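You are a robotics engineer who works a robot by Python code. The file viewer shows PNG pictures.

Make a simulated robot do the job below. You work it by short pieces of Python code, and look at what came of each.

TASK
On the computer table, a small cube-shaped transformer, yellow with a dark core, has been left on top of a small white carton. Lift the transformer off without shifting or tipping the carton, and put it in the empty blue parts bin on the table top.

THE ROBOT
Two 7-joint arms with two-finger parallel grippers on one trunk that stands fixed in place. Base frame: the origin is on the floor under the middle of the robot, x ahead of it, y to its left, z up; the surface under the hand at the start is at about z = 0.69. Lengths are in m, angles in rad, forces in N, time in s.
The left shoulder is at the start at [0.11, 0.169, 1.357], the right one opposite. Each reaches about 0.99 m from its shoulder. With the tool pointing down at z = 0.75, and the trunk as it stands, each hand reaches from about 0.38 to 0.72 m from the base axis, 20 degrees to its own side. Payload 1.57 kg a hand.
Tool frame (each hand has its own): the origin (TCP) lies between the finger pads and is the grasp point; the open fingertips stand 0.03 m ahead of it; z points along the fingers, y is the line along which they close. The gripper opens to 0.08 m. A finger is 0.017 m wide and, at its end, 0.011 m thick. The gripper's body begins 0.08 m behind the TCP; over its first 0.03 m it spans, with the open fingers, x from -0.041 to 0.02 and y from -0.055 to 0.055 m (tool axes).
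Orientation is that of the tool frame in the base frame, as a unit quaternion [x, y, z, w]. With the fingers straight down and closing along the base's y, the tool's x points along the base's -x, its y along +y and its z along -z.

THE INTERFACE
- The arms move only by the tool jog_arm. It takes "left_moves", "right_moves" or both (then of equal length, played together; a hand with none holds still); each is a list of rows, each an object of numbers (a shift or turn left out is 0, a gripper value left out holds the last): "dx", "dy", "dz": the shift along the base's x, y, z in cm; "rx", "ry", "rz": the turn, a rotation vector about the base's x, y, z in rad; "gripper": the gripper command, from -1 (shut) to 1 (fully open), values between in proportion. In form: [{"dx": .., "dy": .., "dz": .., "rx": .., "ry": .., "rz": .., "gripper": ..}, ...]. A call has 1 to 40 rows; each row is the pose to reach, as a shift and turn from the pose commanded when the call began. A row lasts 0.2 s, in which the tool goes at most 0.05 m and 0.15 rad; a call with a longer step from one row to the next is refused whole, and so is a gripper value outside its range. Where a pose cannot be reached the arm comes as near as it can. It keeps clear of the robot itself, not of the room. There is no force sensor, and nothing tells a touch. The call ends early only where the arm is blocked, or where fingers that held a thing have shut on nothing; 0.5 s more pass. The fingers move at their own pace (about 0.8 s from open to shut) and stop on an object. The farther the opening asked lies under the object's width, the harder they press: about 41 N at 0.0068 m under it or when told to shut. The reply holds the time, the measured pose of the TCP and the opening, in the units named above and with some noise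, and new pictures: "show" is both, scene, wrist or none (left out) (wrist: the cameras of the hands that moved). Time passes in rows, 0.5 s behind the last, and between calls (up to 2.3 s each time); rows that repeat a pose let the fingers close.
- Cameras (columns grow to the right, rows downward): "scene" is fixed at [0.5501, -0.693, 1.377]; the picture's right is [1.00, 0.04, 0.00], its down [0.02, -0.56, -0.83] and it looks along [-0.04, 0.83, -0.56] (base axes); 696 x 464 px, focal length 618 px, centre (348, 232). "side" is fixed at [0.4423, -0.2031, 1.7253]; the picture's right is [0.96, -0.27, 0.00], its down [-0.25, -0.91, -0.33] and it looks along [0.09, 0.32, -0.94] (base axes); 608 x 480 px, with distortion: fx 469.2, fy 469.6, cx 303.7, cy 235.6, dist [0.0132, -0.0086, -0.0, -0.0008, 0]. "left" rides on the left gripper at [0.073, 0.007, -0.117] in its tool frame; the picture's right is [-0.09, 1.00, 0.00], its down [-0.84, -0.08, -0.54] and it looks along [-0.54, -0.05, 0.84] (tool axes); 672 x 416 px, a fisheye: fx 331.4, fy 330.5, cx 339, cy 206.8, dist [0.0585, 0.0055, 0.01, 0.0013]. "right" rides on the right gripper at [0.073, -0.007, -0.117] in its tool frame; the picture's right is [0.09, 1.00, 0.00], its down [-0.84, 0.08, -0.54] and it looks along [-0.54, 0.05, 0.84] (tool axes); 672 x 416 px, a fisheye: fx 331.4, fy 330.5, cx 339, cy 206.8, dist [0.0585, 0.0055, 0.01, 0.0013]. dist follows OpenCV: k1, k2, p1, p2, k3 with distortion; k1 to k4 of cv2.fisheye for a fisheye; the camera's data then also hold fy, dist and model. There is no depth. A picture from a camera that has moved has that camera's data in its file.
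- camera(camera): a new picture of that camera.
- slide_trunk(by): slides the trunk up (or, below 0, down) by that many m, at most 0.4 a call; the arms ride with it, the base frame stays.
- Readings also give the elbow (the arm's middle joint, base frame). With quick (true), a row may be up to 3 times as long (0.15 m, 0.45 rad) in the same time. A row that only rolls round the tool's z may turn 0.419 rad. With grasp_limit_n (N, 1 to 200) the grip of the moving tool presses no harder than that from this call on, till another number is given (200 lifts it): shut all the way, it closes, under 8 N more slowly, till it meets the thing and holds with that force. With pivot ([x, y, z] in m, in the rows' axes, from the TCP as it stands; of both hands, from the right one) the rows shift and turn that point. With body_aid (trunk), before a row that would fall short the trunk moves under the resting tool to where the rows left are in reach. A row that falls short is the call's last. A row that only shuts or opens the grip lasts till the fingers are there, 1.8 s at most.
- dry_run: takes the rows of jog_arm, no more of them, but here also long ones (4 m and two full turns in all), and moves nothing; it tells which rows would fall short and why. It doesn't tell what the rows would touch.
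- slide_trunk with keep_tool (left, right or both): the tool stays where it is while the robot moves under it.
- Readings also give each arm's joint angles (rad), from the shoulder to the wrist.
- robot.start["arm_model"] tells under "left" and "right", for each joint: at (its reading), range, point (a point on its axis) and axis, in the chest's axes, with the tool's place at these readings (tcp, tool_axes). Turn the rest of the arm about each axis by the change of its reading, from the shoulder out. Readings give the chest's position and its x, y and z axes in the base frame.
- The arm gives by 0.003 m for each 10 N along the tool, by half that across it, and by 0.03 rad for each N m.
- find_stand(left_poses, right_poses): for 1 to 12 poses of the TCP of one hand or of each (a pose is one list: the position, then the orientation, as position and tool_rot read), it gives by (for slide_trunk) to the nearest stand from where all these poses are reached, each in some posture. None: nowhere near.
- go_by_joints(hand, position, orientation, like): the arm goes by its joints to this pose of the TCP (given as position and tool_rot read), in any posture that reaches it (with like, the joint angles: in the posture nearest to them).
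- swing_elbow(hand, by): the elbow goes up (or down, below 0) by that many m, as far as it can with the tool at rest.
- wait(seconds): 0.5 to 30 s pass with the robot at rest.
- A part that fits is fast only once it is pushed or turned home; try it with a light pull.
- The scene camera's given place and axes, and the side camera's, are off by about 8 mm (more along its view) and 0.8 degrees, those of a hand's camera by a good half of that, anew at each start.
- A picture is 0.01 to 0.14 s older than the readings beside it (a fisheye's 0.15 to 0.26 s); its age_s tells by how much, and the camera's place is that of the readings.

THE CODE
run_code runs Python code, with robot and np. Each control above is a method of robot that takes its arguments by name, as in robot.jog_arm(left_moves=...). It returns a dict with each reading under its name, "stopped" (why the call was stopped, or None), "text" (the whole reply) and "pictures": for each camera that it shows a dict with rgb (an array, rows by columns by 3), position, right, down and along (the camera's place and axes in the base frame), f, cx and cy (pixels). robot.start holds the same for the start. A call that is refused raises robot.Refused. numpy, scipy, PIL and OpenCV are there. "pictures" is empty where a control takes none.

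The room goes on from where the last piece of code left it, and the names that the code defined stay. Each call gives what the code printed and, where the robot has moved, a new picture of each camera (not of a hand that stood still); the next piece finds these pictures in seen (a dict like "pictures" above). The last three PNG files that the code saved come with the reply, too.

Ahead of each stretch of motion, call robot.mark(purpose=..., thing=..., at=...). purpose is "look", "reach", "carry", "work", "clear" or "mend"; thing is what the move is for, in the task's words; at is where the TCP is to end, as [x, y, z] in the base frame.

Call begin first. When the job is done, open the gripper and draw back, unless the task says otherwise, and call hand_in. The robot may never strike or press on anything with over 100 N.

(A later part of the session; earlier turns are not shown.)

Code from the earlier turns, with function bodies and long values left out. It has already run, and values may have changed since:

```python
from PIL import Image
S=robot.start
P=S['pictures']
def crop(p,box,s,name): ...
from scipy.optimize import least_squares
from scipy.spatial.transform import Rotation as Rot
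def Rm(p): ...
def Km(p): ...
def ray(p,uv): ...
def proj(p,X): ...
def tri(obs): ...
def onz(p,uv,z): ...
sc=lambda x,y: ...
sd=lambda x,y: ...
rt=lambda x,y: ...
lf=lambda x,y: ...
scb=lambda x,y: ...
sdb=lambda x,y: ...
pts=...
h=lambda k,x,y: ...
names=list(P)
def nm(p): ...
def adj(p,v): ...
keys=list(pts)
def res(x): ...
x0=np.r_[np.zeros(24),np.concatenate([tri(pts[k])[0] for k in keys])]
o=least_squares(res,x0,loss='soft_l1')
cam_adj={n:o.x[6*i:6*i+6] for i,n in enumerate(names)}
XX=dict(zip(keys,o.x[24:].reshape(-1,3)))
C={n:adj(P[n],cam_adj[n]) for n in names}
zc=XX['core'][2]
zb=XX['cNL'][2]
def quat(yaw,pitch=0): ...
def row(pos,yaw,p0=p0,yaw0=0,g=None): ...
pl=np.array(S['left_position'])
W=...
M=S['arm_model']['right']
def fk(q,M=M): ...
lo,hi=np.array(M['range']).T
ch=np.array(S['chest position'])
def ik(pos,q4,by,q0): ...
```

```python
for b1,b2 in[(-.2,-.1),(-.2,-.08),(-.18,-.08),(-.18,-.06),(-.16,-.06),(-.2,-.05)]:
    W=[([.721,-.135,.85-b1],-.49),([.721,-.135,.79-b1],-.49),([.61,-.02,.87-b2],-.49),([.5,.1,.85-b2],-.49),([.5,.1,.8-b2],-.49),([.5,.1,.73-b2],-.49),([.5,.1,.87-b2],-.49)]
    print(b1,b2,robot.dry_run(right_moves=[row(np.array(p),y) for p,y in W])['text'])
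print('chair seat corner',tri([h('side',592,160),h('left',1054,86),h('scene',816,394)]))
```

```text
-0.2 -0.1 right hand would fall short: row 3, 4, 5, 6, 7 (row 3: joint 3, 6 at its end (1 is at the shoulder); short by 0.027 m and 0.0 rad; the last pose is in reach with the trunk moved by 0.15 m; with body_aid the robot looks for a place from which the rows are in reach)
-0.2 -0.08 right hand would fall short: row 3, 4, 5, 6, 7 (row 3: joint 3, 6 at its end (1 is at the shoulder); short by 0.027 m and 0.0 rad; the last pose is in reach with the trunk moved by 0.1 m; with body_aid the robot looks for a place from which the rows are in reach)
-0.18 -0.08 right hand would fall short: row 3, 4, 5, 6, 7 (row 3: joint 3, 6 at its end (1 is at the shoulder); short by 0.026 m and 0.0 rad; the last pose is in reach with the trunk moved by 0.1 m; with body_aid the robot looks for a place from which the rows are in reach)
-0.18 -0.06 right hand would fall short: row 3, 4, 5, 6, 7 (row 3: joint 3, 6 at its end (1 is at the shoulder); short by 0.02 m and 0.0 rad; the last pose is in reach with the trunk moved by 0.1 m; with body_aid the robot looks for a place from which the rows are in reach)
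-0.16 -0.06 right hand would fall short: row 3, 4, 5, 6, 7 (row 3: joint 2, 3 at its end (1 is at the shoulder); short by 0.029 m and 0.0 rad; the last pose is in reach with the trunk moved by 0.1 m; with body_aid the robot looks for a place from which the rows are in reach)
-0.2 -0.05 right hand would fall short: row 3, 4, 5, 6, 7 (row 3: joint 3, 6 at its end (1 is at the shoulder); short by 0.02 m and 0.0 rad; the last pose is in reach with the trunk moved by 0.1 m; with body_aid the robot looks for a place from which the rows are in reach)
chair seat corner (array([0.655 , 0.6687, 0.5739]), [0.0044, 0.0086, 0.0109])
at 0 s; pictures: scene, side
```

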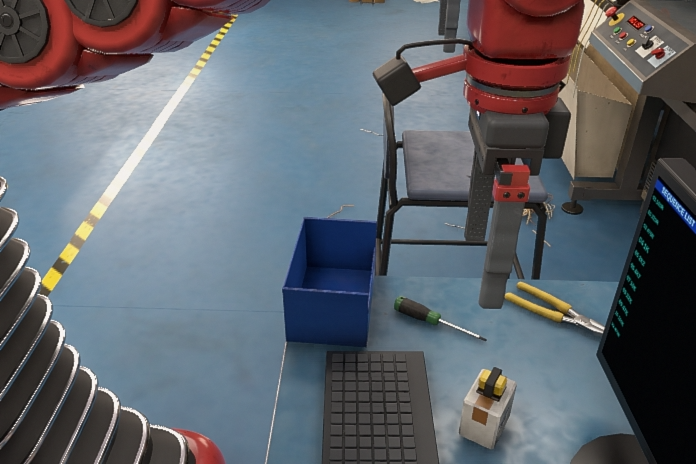

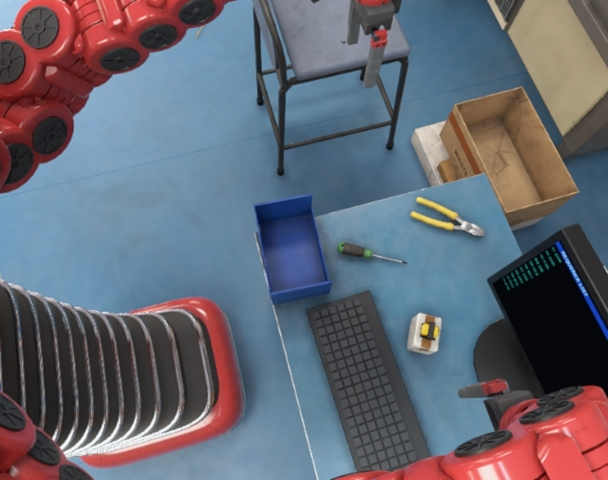

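```python
def dr(W,p0=p0,yaw0=0):
    r=robot.dry_run(right_moves=[row(np.array(p),y,p0,yaw0) for p,y in W]);return r
r=dr([([.5,.1,.95],-.49),([.5,.1,.83],-.49)]);print({k:v for k,v in r.items() if k!='pictures'})
print(dr([([.61,-.02,.95],-.49),([.5,.1,.9],-.49),([.5,.1,.78],-.49)])['text'])
for zz in(.93,.96,.99,1.02,1.05):
    print(zz,dr([([.721,-.135,zz],-.49),([.61,-.02,.93],-.49),([.5,.1,.9],-.49),([.5,.1,.78],-.49)])['text'])
# null space at grasp
def ikfix(pos,q4,by,q0,j,val):
    Rt=Rot.from_quat(q4).as_matrix()
    def f(q):
        t,R,_=fk(q);return np.r_[t+ch+[0,0,by]-pos,.3*Rot.from_matrix(R@Rt.T).as_rotvec(),q[j]-val]
    o=least_squares(f,np.clip(q0,lo+1e-4,hi-1e-4),bounds=(lo,hi));return o.x,np.linalg.norm(o.fun[:6])
for pos,by in[([.721,-.135,.79],-.2),([.721,-.135,.79],-.15),([.5,.1,.85],-.1),([.5,.1,.85],-.15)]:
  for j3 in(-.6,-.45,-.3,-.15,0):
    for j4 in(-.1,.3):
        q,e=ikfix(np.array(pos),quat(-.49),by,np.array([.3,.5,j3,j4,0,-.5,.5]),2,j3)
        if e<.01:print(pos,by,q.round(2),round(e,4))
```

```text
{'stopped': None, 'text': 'right hand would fall short: row 1, 2 (row 1: joint 2, 3, 6 at its end (1 is at the shoulder); short by 0.37 m and 0.401 rad; another posture of the arm reaches the last pose; with body_aid the robot looks for a place from which the rows are in reach)', 'right hand would fall short': 'row 1, 2 (row 1: joint 2, 3, 6 at its end (1 is at the shoulder); short by 0.37 m and 0.401 rad; another posture of the arm reaches the last pose; with body_aid the robot looks for a place from which the rows are in reach)'}
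right hand would fall short: row 1, 2, 3 (row 1: joint 3, 6 at its end (1 is at the shoulder); short by 0.195 m and 0.297 rad; another posture of the arm reaches the last pose; with body_aid the robot looks for a place from which the rows are in reach)
0.93 right hand would fall short: row 2, 3, 4 (row 2: joint 2, 3 at its end (1 is at the shoulder); short by 0.027 m and 0.0 rad; another posture of the arm reaches the last pose; with body_aid the robot looks for a place from which the rows are in reach)
0.96 right hand would fall short: row 2, 3, 4 (row 2: joint 2, 3 at its end (1 is at the shoulder); short by 0.028 m and 0.0 rad; another posture of the arm reaches the last pose; with body_aid the robot looks for a place from which the rows are in reach)
0.99 right hand would fall short: row 2, 3, 4 (row 2: joint 2, 3 at its end (1 is at the shoulder); short by 0.031 m and 0.0 rad; another posture of the arm reaches the last pose; with body_aid the robot looks for a place from which the rows are in reach)
1.02 right hand would fall short: row 2, 3, 4 (row 2: joint 3, 6 at its end (1 is at the shoulder); short by 0.024 m and 0.0 rad; another posture of the arm reaches the last pose; with body_aid the robot looks for a place from which the rows are in reach)
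1.05 right hand would fall short: row 2, 3, 4 (row 2: joint 3, 6 at its end (1 is at the shoulder); short by 0.025 m and 0.0 rad; another posture of the arm reaches the last pose; with body_aid the robot looks for a place from which the rows are in reach)
[0.721, -0.135, 0.79] -0.2 [ 0.38  0.49 -0.3   0.14 -0.06 -0.68  0.68] 0.004
[0.721, -0.135, 0.79] -0.2 [ 0.38  0.49 -0.3   0.14 -0.06 -0.68  0.68] 0.004
[0.721, -0.135, 0.79] -0.2 [ 0.19  0.53 -0.15  0.06  0.01 -0.62  0.6 ] 0.0
[0.721, -0.135, 0.79] -0.2 [ 0.19  0.53 -0.15  0.06  0.01 -0.62  0.6 ] 0.0
[0.721, -0.135, 0.79] -0.2 [-0.01  0.54 -0.    0.06  0.   -0.61  0.5 ] 0.0
[0.721, -0.135, 0.79] -0.2 [-0.01  0.54 -0.    0.06  0.   -0.61  0.5 ] 0.0
[0.721, -0.135, 0.79] -0.15 [ 0.37  0.45 -0.3   0.15 -0.14 -0.66  0.65] 0.0057
[0.721, -0.135, 0.79] -0.15 [ 0.37  0.45 -0.3   0.15 -0.14 -0.66  0.65] 0.0057
[0.721, -0.135, 0.79] -0.15 [ 0.18  0.49 -0.15  0.08 -0.03 -0.6   0.6 ] 0.0
[0.721, -0.135, 0.79] -0.15 [ 0.18  0.49 -0.15  0.08 -0.03 -0.6   0.6 ] 0.0
[0.721, -0.135, 0.79] -0.15 [-0.01  0.5  -0.    0.08  0.   -0.6   0.5 ] 0.0
[0.721, -0.135, 0.79] -0.15 [-0.01  0.5  -0.    0.08  0.   -0.6   0.5 ] 0.0
[0.5, 0.1, 0.85] -0.1 [ 0.22  0.65 -0.6  -0.12  0.36 -0.42  1.32] 0.0026
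[0.5, 0.1, 0.85] -0.1 [ 0.22  0.65 -0.6  -0.12  0.36 -0.42  1.32] 0.0026
[0.5, 0.1, 0.85] -0.1 [-0.    0.65 -0.45 -0.19  0.33 -0.36  1.19] 0.0019
[0.5, 0.1, 0.85] -0.1 [-0.    0.65 -0.45 -0.19  0.33 -0.36  1.19] 0.0019
[0.5, 0.1, 0.85] -0.1 [-0.19  0.64 -0.3  -0.23  0.24 -0.32  1.11] 0.0
[0.5, 0.1, 0.85] -0.1 [-0.19  0.64 -0.3  -0.23  0.24 -0.32  1.11] 0.0
[0.5, 0.1, 0.85] -0.1 [-0.37  0.63 -0.15 -0.25  0.12 -0.3   1.07] 0.0
[0.5, 0.1, 0.85] -0.1 [-0.37  0.63 -0.15 -0.25  0.12 -0.3   1.07] 0.0
[0.5, 0.1, 0.85] -0.1 [-0.55  0.63  0.   -0.25  0.   -0.3   1.04] 0.0
[0.5, 0.1, 0.85] -0.1 [-0.55  0.63  0.   -0.25  0.   -0.3   1.04] 0.0
at 0 s; pictures: scene, side
```

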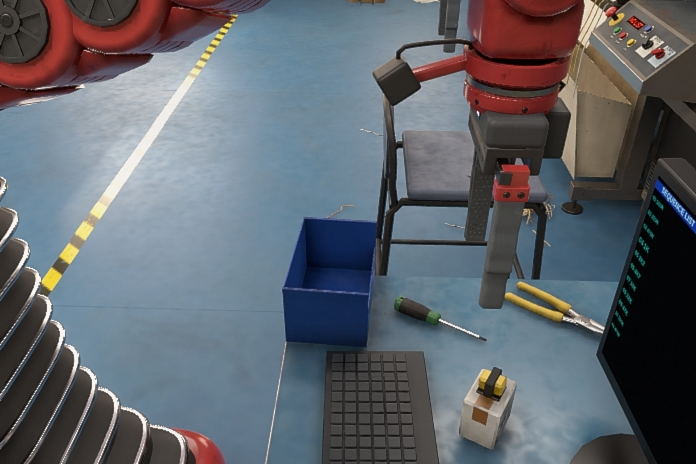

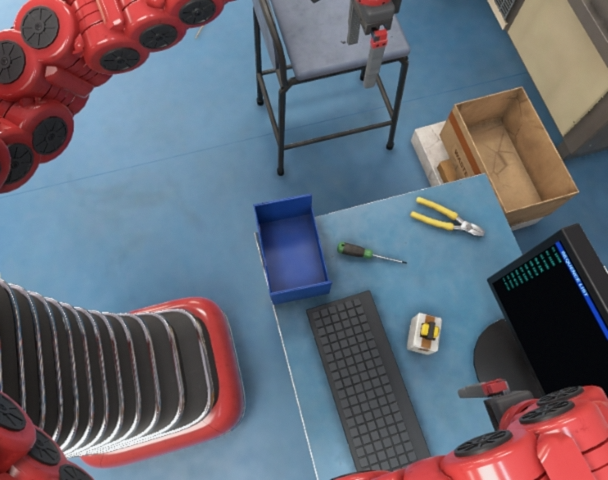

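```python
for zz in(.70,.74,.78,.82,.86,.88,.90,.94):
    print(zz,dr([([.721,-.135,.95],-.49),([.721,-.135,.9],-.49),([.5,.1,zz],-.49)])['text'][:230])
print()
for zz in(.74,.78,.82,.86,.88,.90,.94):
    print(zz,dr([([.721,-.135,.95],-.49),([.721,-.135,.9],-.49),([.61,-.02,zz],-.49)])['text'][:230])
print()
for zz in(.86,.87,.88,.89):
    print(zz,dr([([.721,-.135,.95],-.49),([.721,-.135,zz],-.49)])['text'][:230])
```

```text
0.7 every row is in reach
0.74 every row is in reach
0.78 every row is in reach
0.82 right hand would fall short: row 3 (row 3: joint 2, 3 at its end (1 is at the shoulder); short by 0.143 m and 0.0 rad; another posture of the arm reaches the last pose; with body_aid the robot looks for a place from which the rows
0.86 right hand would fall short: row 3 (row 3: joint 2, 3 at its end (1 is at the shoulder); short by 0.164 m and 0.0 rad; another posture of the arm reaches the last pose; with body_aid the robot looks for a place from which the rows
0.88 right hand would fall short: row 3 (row 3: joint 2, 3 at its end (1 is at the shoulder); short by 0.17 m and 0.0 rad; the last pose is in reach with the trunk moved by 0.05 m; with body_aid the robot looks for a place from which t
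0.9 right hand would fall short: row 3 (row 3: joint 2, 3 at its end (1 is at the shoulder); short by 0.174 m and 0.0 rad; the last pose is in reach with the trunk moved by 0.05 m; with body_aid the robot looks for a place from which 
0.94 right hand would fall short: row 3 (row 3: joint 2, 3 at its end (1 is at the shoulder); short by 0.185 m and 0.0 rad; the last pose is in reach with the trunk moved by 0.1 m; with body_aid the robot looks for a place from which t

0.74 every row is in reach
0.78 every row is in reach
0.82 every row is in reach
0.86 every row is in reach
0.88 every row is in reach
0.9 right hand would fall short: row 3 (row 3: joint 2, 3 at its end (1 is at the shoulder); short by 0.016 m and 0.0 rad; another posture of the arm reaches the last pose; with body_aid the robot looks for a place from which the rows
0.94 right hand would fall short: row 3 (row 3: joint 2, 3 at its end (1 is at the shoulder); short by 0.03 m and 0.0 rad; the last pose is in reach with the trunk moved by 0.05 m; with body_aid the robot looks for a place from which t

0.86 every row is in reach
0.87 every row is in reach
0.88 every row is in reach
0.89 every row is in reach
at 0 s; pictures: scene, side
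```

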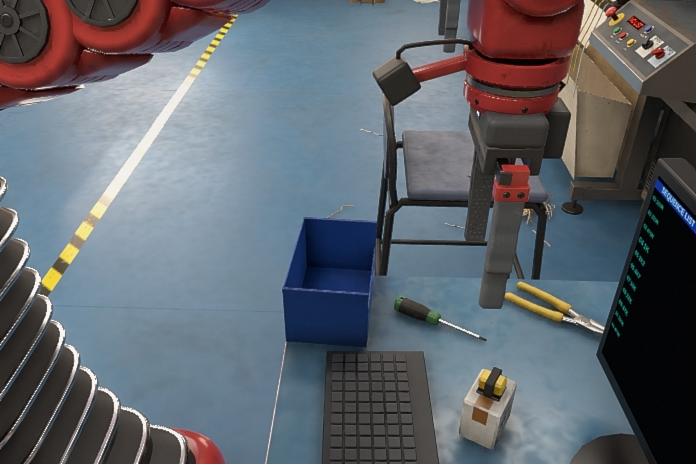

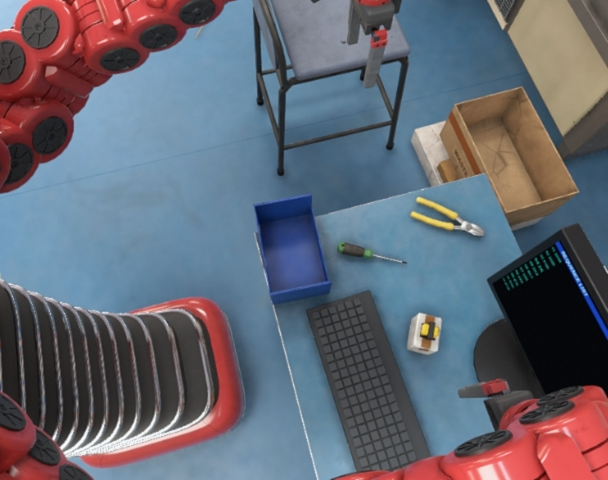

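```python
for b1,b2 in[(-.12,.08),(-.12,.1),(-.1,.08)]:
    W=[([.721,-.135,.85-b1],-.49),([.721,-.135,.79-b1],-.49),([.61,-.0,.92-b2],-.49),([.51,.09,.86-b2],-.49),([.5,.1,.8-b2],-.49),([.5,.1,.725-b2],-.49),([.5,.1,.87-b2],-.49)]
    print(b1,b2,dr(W)['text'])
print('low wall',tri([scb(632,287),sdb(502,190)]))
```

```text
-0.12 0.08 every row is in reach
-0.12 0.1 every row is in reach
-0.1 0.08 every row is in reach
low wall (array([0.5641, 0.1888, 0.7537]), [0.0045, 0.0045])
at 0 s; pictures: scene, side
```

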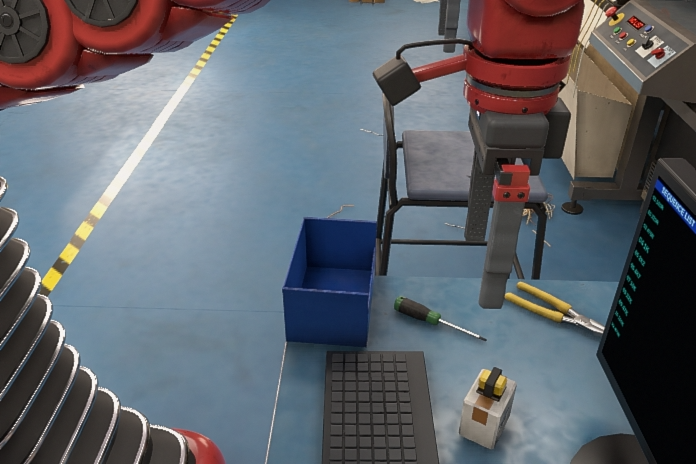

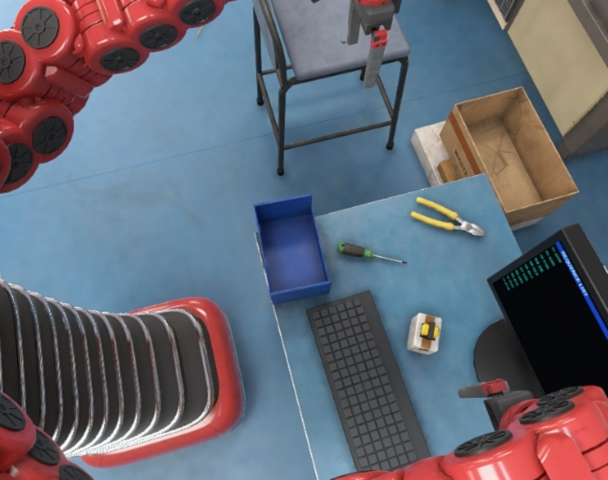

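```python
robot.mark(purpose='reach',thing='transformer',at=[.721,-.135,.792])
r=robot.slide_trunk(by=-.12);print(r['text'])
mid=robot.camera(camera='right')['pictures']['right']
pc=np.array(r['right_position'])
def smooth(n): 
    s=np.arange(1,n+1)/n; return s*s*(3-2*s)
def bez(Ps,s):
    Ps=[np.array(p,float) for p in Ps]
    while len(Ps)>1: Ps=[a*(1-s)+b*s for a,b in zip(Ps,Ps[1:])]
    return Ps[0]
tgt=np.array([.721,-.135,.845])
rows=[row(bez([pc,[.721,-.135,.93],tgt],s),-.49*s,pc,0,g=1-.4*s) for s in smooth(11)]
d=robot.dry_run(right_moves=rows)['text'];print(d)
if 'every row' in d:
    r=robot.jog_arm(right_moves=rows);print(r['text'])
```

```text
t: 2.1
left_position: [0.6743, 0.2869, 0.999]
left_tool_rot: [0.0, 1.0, -0.001, -0.001]
left_gripper_width: 0.0801
left_joint angles: [0.754, 0.649, -0.34, 0.058, 0.269, -0.695, 0.026]
left_elbow: [0.4811, 0.2916, 1.2161]
right_position: [0.6497, -0.2922, 0.9856]
right_tool_rot: [-0.001, 1.0, 0.0, -0.001]
right_gripper_width: 0.0801
right_joint angles: [0.983, 0.648, -0.468, 0.075, 0.342, -0.691, 0.089]
right_elbow: [0.4558, -0.311, 1.2053]
trunk travel left (down, up): [-0.55, 0.34]
chest position: [0.0024, 0.0014, 1.1531]
chest axes: [[1.0, 0.0, -0.0031], [0.0, 1.0, 0.0], [0.0031, 0.0, 1.0]]
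every row is in reach
t: 5.5
left_position: [0.6752, 0.2876, 0.9986]
left_tool_rot: [0.0, 1.0, -0.001, -0.001]
left_gripper_width: 0.0801
left_joint angles: [0.75, 0.651, -0.337, 0.054, 0.271, -0.691, 0.023]
left_elbow: [0.4786, 0.2922, 1.2187]
right_position: [0.7209, -0.136, 0.8464]
right_tool_rot: [0.244, 0.97, 0.0, -0.001]
right_gripper_width: 0.0639
right_joint angles: [0.305, 0.571, -0.244, -0.003, 0.068, -0.562, 0.679]
right_elbow: [0.5277, -0.1698, 1.1252]
right joints allow a turn about the tool's z of: [2.443, -3.665]
trunk travel left (down, up): [-0.55, 0.34]
chest position: [0.0024, 0.0014, 1.1516]
chest axes: [[1.0, 0.0, -0.0037], [0.0, 1.0, -0.0005], [0.0037, 0.0005, 1.0]]
at 5 s; pictures: scene, right, left, side
```

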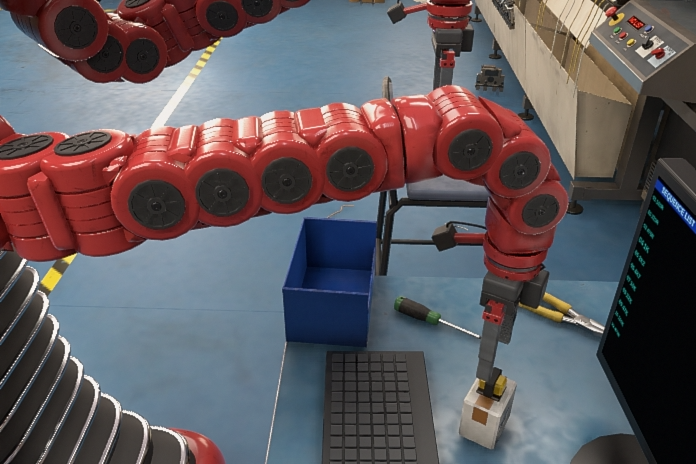

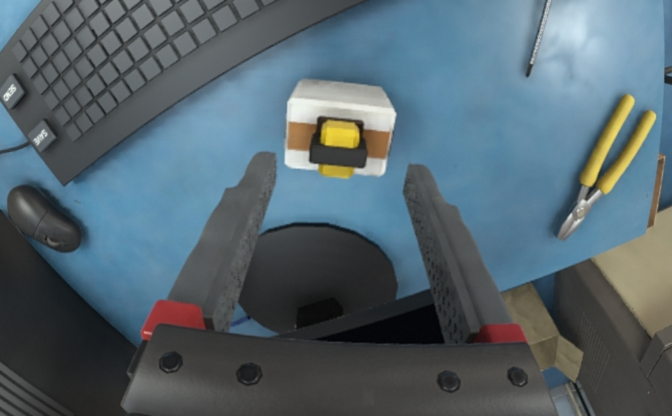

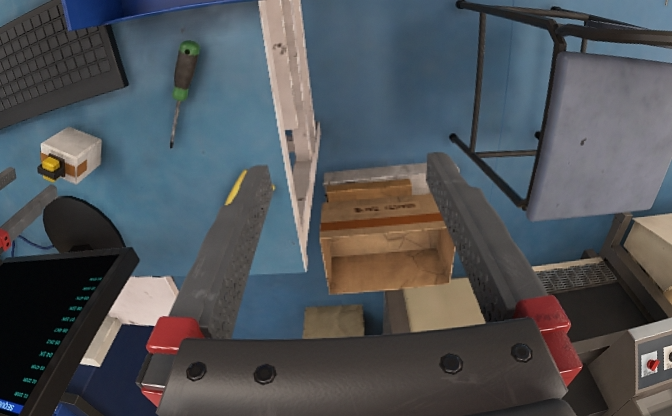

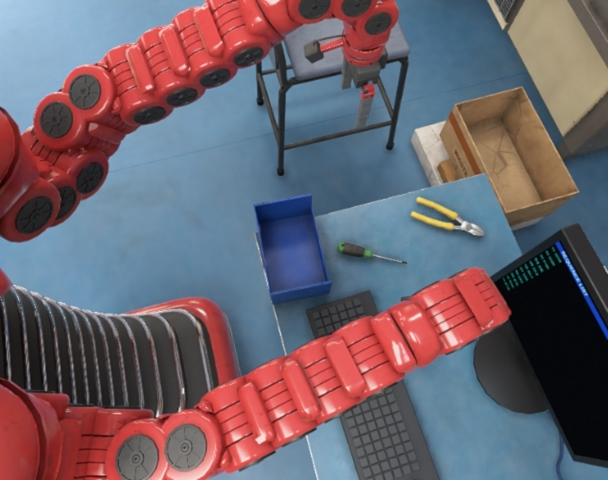

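```python
Q=dict(seen); r1=r
from PIL import ImageDraw
def over(p,box,s,name,X,cols=None):
    im=Image.fromarray(p['rgb']).crop(box);im=im.resize((im.width*s,im.height*s),Image.BICUBIC)
    d=ImageDraw.Draw(im)
    for i,u in enumerate(proj(p,np.array(X))):
        x,y=(u-box[:2]+.5)*s; d.ellipse([x-3,y-3,x+3,y+3],fill=cols[i] if cols else 'red')
    im.save(name)
def tips(r):
    R=Rot.from_quat(r['right_tool_rot']).as_matrix();w=r['right_gripper_width']/2
    return [np.array(r['right_position'])+R@[x,y,.03] for x in(-.0085,.0085) for y in(-w,w)]
X=[XX[k] for k in('core','cNL','cNR','cFR','cFL','bNL','bFL')]+tips(r)
cols=['red']*7+['lime']*4
over(adj(Q['right'],cam_adj['right']),(235,65,445,215),6,'a.png',X,cols)
over(adj(Q['scene'],cam_adj['scene']),(440,320,540,460),8,'b.png',X,cols)
over(adj(Q['left'],cam_adj['left']),(0,115,120,225),9,'c.png',X,cols)
```

```text
at 5 s; pictures: a.png, b.png, c.png
```

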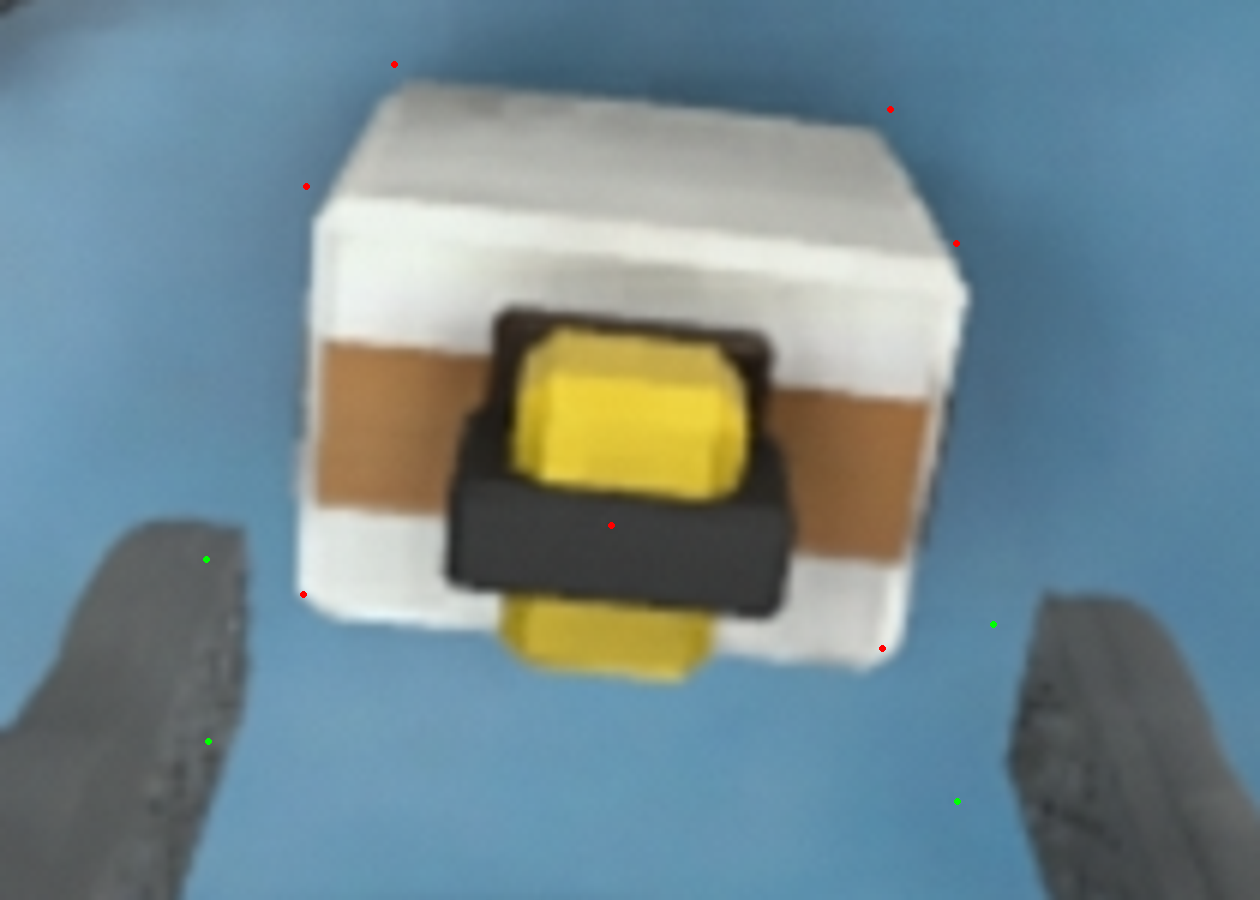

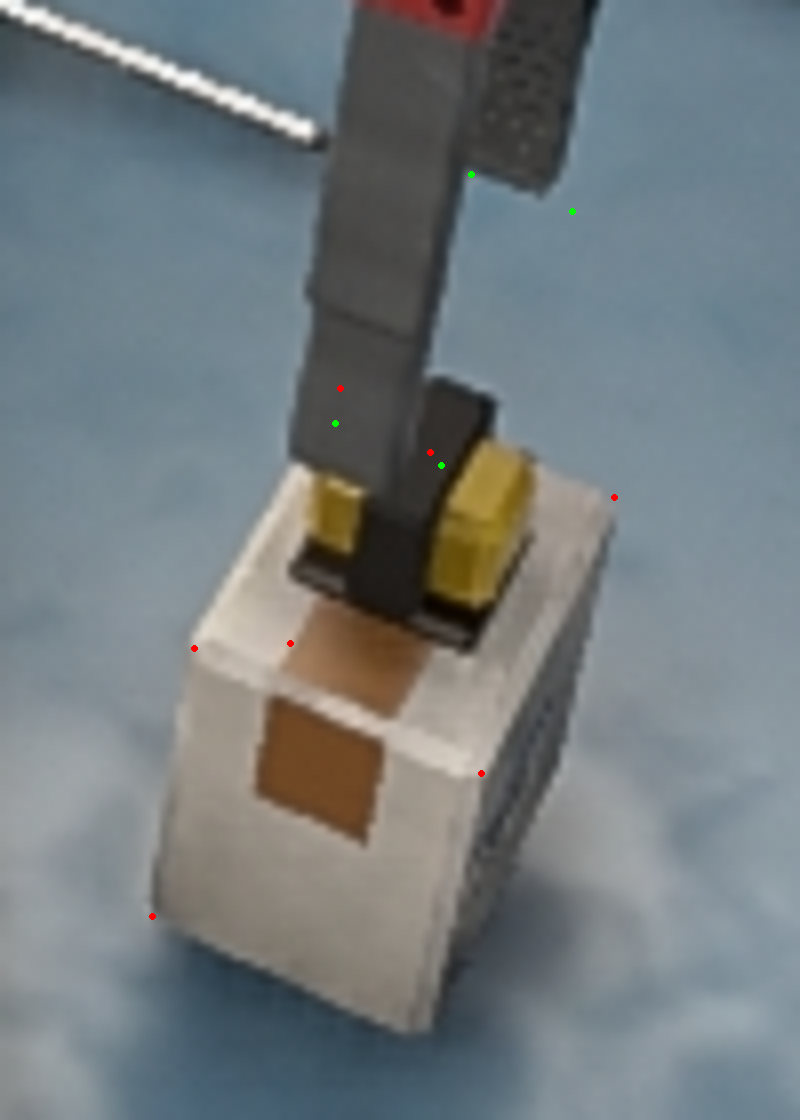

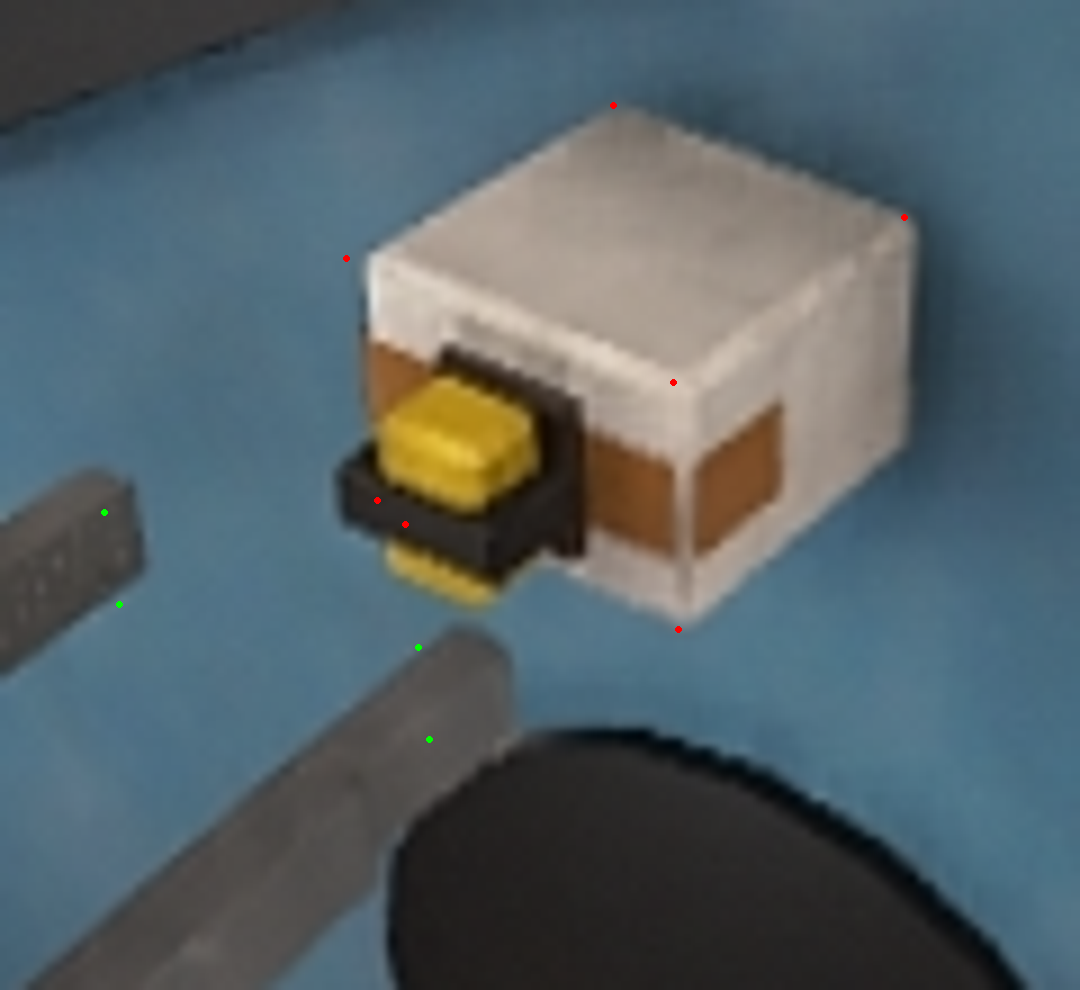

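```python
V={'scene':P['scene'],'side':P['side'],'right':P['right'],'left':P['left'],'right1':Q['right'],'left1':Q['left']}
obs={k:[(nm(p),uv) for p,uv in v] for k,v in pts.items()}
R1=lambda x,y:('right1',(235+x/6-.5,65+y/6-.5))
S1=lambda x,y:('scene',(440+x/8-.5,320+y/8-.5))
L1=lambda x,y:('left1',(x/9-.5,115+y/9-.5))
S0=lambda x,y:('scene',sc(x,y)[1])
obs['core']+=[R1(617,547),L1(414,527)]
obs['cNL']+=[R1(316,205),L1(368,260)]
obs['cFL']+=[R1(965,270),L1(688,385)]
obs['cFR']+=[R1(895,665),L1(688,622)]
obs['cNR']+=[R1(300,612)]
obs['bNL']+=[R1(398,84),L1(622,103)]
obs['bFL']+=[R1(885,130),L1(915,222)]
obs['k1']=[R1(452,478),L1(333,465),S0(368,268)]
obs['k2']=[R1(445,585),L1(343,520),S0(427,290)]
obs['k3']=[R1(782,617),L1(497,590),S0(495,157)]
obs['k4']=[R1(792,510),L1(487,535),S0(435,133)]
obs['base1']=[R1(496,308),L1(445,345),S0(290,338)]
obs['base4']=[R1(772,333),L1(585,402)]
obs['sdtip']+=[('right1',(528.5,75)),('left1',(170.5,149))]
T=tips(r1)
known=[(T[0],R1(247,692)),(T[1],R1(1007,762)),(T[2],R1(245,528)),(T[3],R1(1044,593)),(T[1],S1(549,197)),(T[0],L1(146,572)),(T[2],L1(132,483))]
def adjc(p,v): # offset in the camera's own frame
    R=Rm(p);return adj(p,np.r_[R@v[:3],R@v[3:]])
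keys2=list(obs);vn=list(V)
def cams(x):
    C={}
    for j,n in enumerate(vn):
        i=names.index(n.rstrip('1'));v=x[6*i:6*i+6].copy()
        if j>=2:v=v+x[24+6*(j-2):30+6*(j-2)]
        C[n]=adjc(V[n],v)
    return C
def res2(x):
    C=cams(x);r=[]
    for i,n in enumerate(names):
        s=1 if n in('scene','side') else .55
        r+=list(x[6*i:6*i+3]/(np.array([.005,.005,.009])*s))+list(x[6*i+3:6*i+6]/(.008*s))
    for j in range(4): r+=list(x[24+6*j:27+6*j]/.0008)+list(x[27+6*j:30+6*j]/.002)
    for k,Xk in zip(keys2,x[48:].reshape(-1,3)):
        for n,uv in obs[k]: r+=list((proj(C[n],Xk)[0]-uv)/(1.1 if n=='right1' else .7))
        if k in('bNL','binNLb','tabC'): r.append((Xk[2]-.69)/.007)
    for Xk,(n,uv) in known: r+=list((proj(C[n],Xk)[0]-uv)/(1 if n=='right1' else .5))
    return np.array(r)
x0=np.r_[np.zeros(48),np.concatenate([tri([(V[n],uv) for n,uv in obs[k]])[0] for k in keys2])]
o2=least_squares(res2,x0,loss='soft_l1',x_scale=.01)
print(o2.x[:48].reshape(-1,6).round(4),o2.fun[-14:].round(1))
Y=dict(zip(keys2,o2.x[48:].reshape(-1,3)));C2=cams(o2.x)
Rt=Rot.from_quat(r1['right_tool_rot']).as_matrix();pt=np.array(r1['right_position'])
for k in keys2: print(k,Y[k].round(4),((Y[k]-pt)@Rt).round(4))
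```

```text
[[ 0.0016  0.0023 -0.0189  0.0043  0.0094  0.001 ]
 [-0.0012  0.0003  0.0031  0.0005 -0.0049  0.0004]
 [-0.0041  0.0012 -0.0008 -0.0053  0.0011 -0.0062]
 [ 0.0002 -0.0048 -0.0065 -0.0017  0.0001 -0.0005]
 [ 0.0001  0.0001  0.0001 -0.0001 -0.0006 -0.0002]
 [-0.      0.      0.0002 -0.001   0.0012  0.0002]
 [-0.0002 -0.     -0.      0.0002 -0.0001  0.0003]
 [-0.0002  0.0001 -0.0002  0.0002 -0.0009 -0.0011]] [ 0.3  2.4 -0.5  0.8  0.5 -1.3 -0.4 -1.  -0.8  0.1  0.   0.8 -0.1  0.2]
core [ 0.7244 -0.1397  0.7861] [-0.0049 -0.0016  0.0603]
cNL [ 0.6873 -0.158   0.7583] [ 0.0191 -0.0352  0.0881]
cNR [ 0.7291 -0.1811  0.7579] [-0.0287 -0.0358  0.0885]
cFR [ 0.7616 -0.1217  0.7577] [-0.0292  0.0319  0.0886]
cFL [ 0.7198 -0.0984  0.7573] [0.0186 0.0327 0.0891]
bNL [ 0.6873 -0.157   0.6906] [ 0.0193 -0.0343  0.1558]
bNR [ 0.7283 -0.181   0.6919] [-0.0281 -0.0361  0.1545]
bFL [ 0.7192 -0.0986  0.6914] [0.0189 0.0322 0.155 ]
binNL [0.4319 0.0144 0.8008] [ 0.3257 -0.0042  0.0463]
binNR [0.5605 0.0053 0.7993] [0.2081 0.0487 0.0475]
binFL [0.4445 0.2135 0.7999] [0.4088 0.1771 0.0472]
binFR [0.5729 0.204  0.8005] [0.2912 0.2295 0.0463]
binNLb [0.432  0.0133 0.6915] [ 0.3249 -0.005   0.1556]
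binNRb [0.5591 0.0041 0.6927] [0.2085 0.047  0.154 ]
binFLb_in [0.4467 0.208  0.6953] [0.404  0.1734 0.1518]
binFRb_in [0.5668 0.1997 0.6969] [0.2943 0.2229 0.15  ]
sdtip [0.7512 0.0247 0.6951] [0.0491 0.156  0.1513]
kbFR [ 0.6479 -0.0127  0.7008] [0.1224 0.0742 0.1458]
monBL [ 0.8826 -0.0708  0.7624] [-0.1117  0.134   0.0837]
monTL [ 0.8855 -0.0666  1.0654] [-0.1118  0.1389 -0.2193]
tabC [1.0166 0.1913 0.6877] [-0.106   0.4283  0.1582]
pl1 [0.8283 0.1678 0.6964] [0.0488 0.3186 0.15  ]
pl2 [0.801  0.1366 0.6963] [0.0581 0.2781 0.1501]
k1 [ 0.712  -0.1516  0.7857] [ 0.0004 -0.0179  0.0607]
k2 [ 0.7213 -0.1565  0.7861] [-0.0102 -0.0179  0.0603]
k3 [ 0.7371 -0.1276  0.7866] [-0.0105  0.0151  0.0598]
k4 [ 0.7273 -0.1229  0.7868] [0.0004 0.0146 0.0596]
base1 [ 0.7041 -0.1448  0.7611] [ 0.0104 -0.0157  0.0853]
base4 [ 0.7186 -0.1198  0.7596] [0.0096 0.0132 0.0868]
at 5 s; pictures: none, as the robot has not moved
```

```python
G=np.array([.7244,-.1397,.7935])
robot.mark(purpose='reach',thing='transformer',at=G.tolist())
rows=[row(bez([pt,[G[0],G[1],.82],G],s),0,pt,0) for s in smooth(6)]
d=robot.dry_run(right_moves=rows)['text'];print(d)
if 'every row' in d:
    r=robot.jog_arm(right_moves=rows);print(r['text'])
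    crop(robot.camera(camera='right')['pictures']['right'],(245,90,435,240),6,'a.png')
    crop(robot.camera(camera='scene')['pictures']['scene'],(440,330,540,460),8,'b.png')
    crop(robot.camera(camera='left')['pictures']['left'],(0,115,120,225),9,'c.png')
```

```text
every row is in reach
t: 7.0
left_position: [0.6752, 0.2877, 0.9985]
left_tool_rot: [0.0, 1.0, -0.001, -0.001]
left_gripper_width: 0.0801
left_joint angles: [0.752, 0.651, -0.337, 0.056, 0.271, -0.691, 0.023]
left_elbow: [0.4786, 0.2922, 1.2187]
right_position: [0.7243, -0.1376, 0.7906]
right_tool_rot: [0.244, 0.97, 0.0, -0.002]
right_gripper_width: 0.0639
right_joint angles: [0.171, 0.529, -0.15, 0.007, 0.005, -0.538, 0.621]
right_elbow: [0.5322, -0.1626, 1.0819]
right joints allow a turn about the tool's z of: [2.443, -3.491]
trunk travel left (down, up): [-0.55, 0.34]
chest position: [0.0025, 0.0014, 1.1516]
chest axes: [[1.0, 0.0, -0.0037], [0.0, 1.0, -0.0005], [0.0037, 0.0005, 1.0]]
at 7 s; pictures: scene, right, side, a.png, b.png, c.png
```

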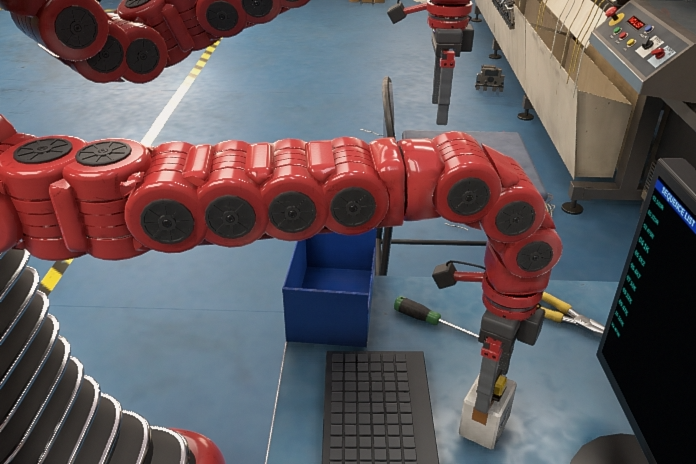

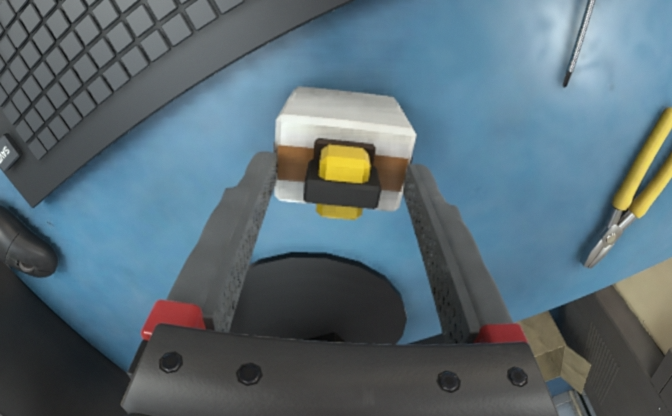

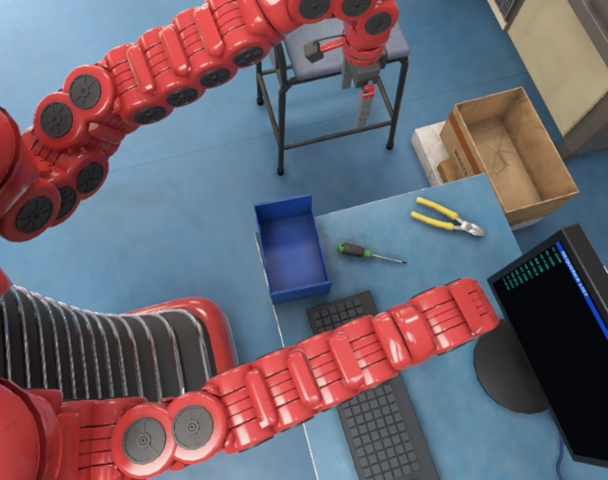

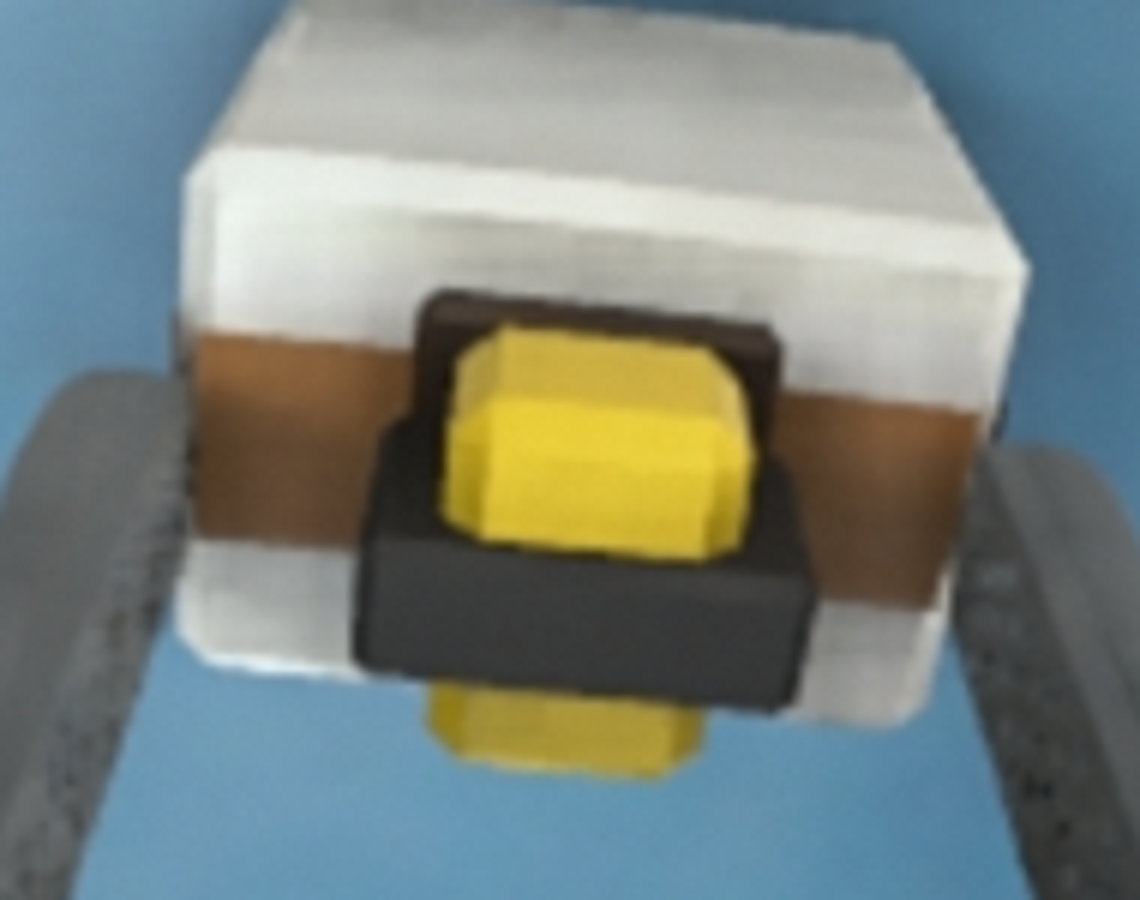

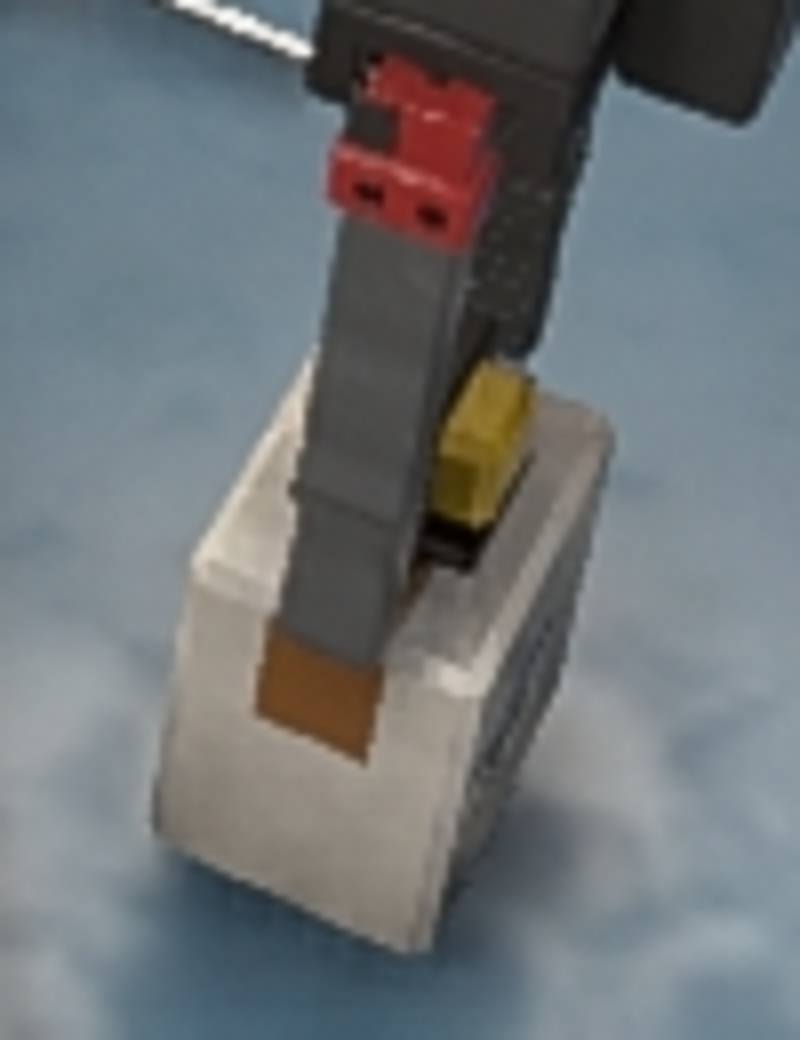

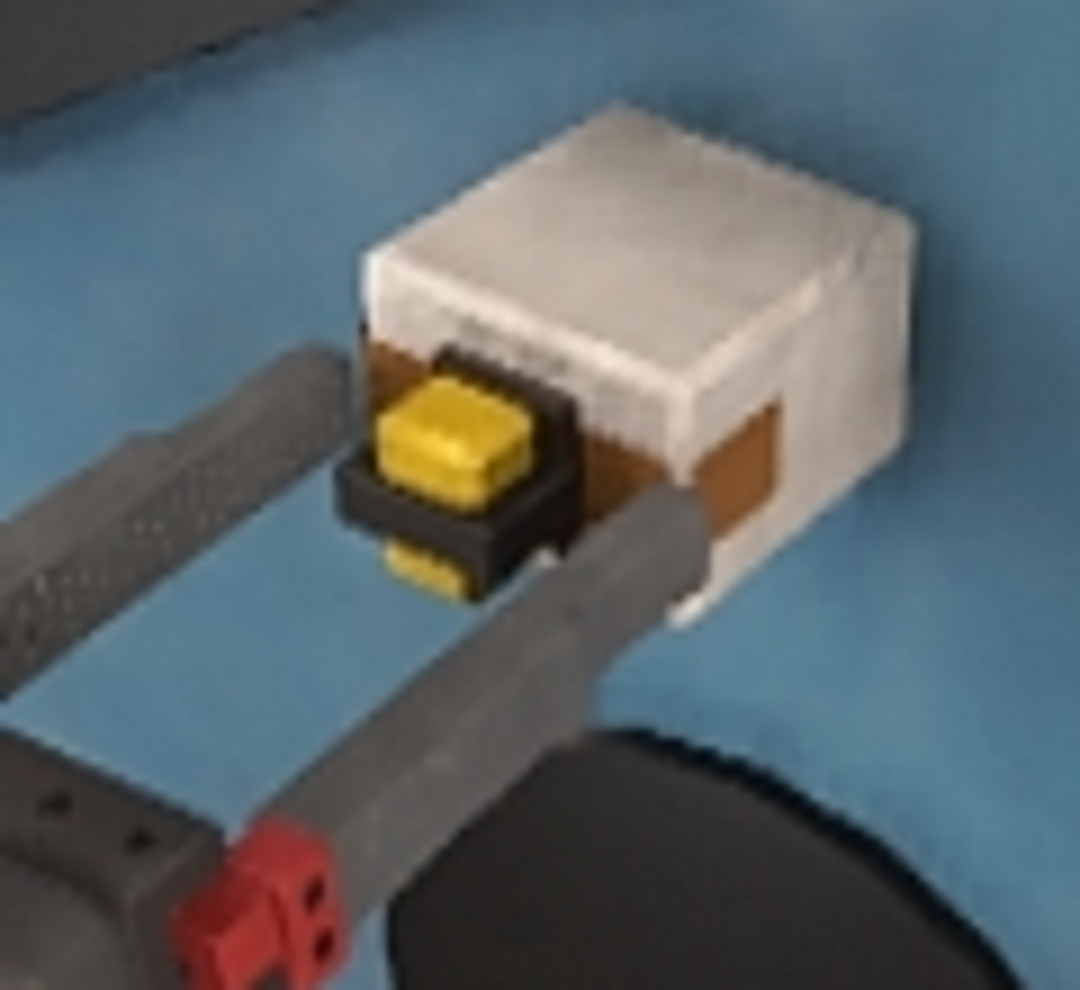

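```python
robot.mark(purpose='reach',thing='transformer',at=r['right_position'])
r=robot.jog_arm(right_moves=[{'gripper':-1}],grasp_limit_n=20,show='wrist');print(r['text'])
rg=r
if .027<r['right_gripper_width']<.038:
    zg=r['right_position'][2]
    robot.mark(purpose='carry',thing='transformer',at=[.502,.10,.731])
    r=robot.slide_trunk(by=.2);print(r['text'])
    crop(robot.camera(camera='scene')['pictures']['scene'],(440,350,540,460),8,'a.png')
    crop(robot.camera(camera='right')['pictures']['right'],(245,90,435,240),6,'b.png')
    crop(rg['pictures']['right'],(245,90,435,240),6,'c.png')
```

```text
t: 9.1
left_position: [0.6751, 0.2876, 0.9986]
left_tool_rot: [0.0, 1.0, -0.001, -0.001]
left_gripper_width: 0.0801
left_joint angles: [0.75, 0.651, -0.337, 0.056, 0.271, -0.691, 0.023]
left_elbow: [0.4786, 0.2922, 1.2187]
right_position: [0.7244, -0.1372, 0.7908]
right_tool_rot: [0.245, 0.97, -0.003, -0.002]
right_gripper_width: 0.0333
right_joint angles: [0.164, 0.527, -0.147, 0.01, 0.0, -0.541, 0.623]
right_elbow: [0.5329, -0.1649, 1.0784]
right joints allow a turn about the tool's z of: [2.443, -3.491]
trunk travel left (down, up): [-0.55, 0.34]
chest position: [0.0023, 0.0014, 1.1517]
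chest axes: [[1.0, 0.0, -0.0036], [0.0, 1.0, -0.0005], [0.0036, 0.0005, 1.0]]
t: 12.2
left_position: [0.6762, 0.289, 1.1979]
left_tool_rot: [0.0, 1.0, -0.001, -0.001]
left_gripper_width: 0.0801
left_joint angles: [0.752, 0.651, -0.337, 0.056, 0.271, -0.693, 0.023]
left_elbow: [0.4826, 0.2922, 1.4166]
right_position: [0.7248, -0.1368, 0.9908]
right_tool_rot: [0.244, 0.97, -0.002, -0.001]
right_gripper_width: 0.0333
right_joint angles: [0.171, 0.532, -0.152, 0.003, 0.003, -0.536, 0.627]
right_elbow: [0.5307, -0.1639, 1.2823]
trunk travel left (down, up): [-0.75, 0.14]
chest position: [0.0047, 0.0006, 1.35]
chest axes: [[1.0, -0.0001, -0.0039], [0.0001, 1.0, -0.0006], [0.0039, 0.0006, 1.0]]
at 12 s; pictures: scene, right, left, side, a.png, b.png, c.png
```

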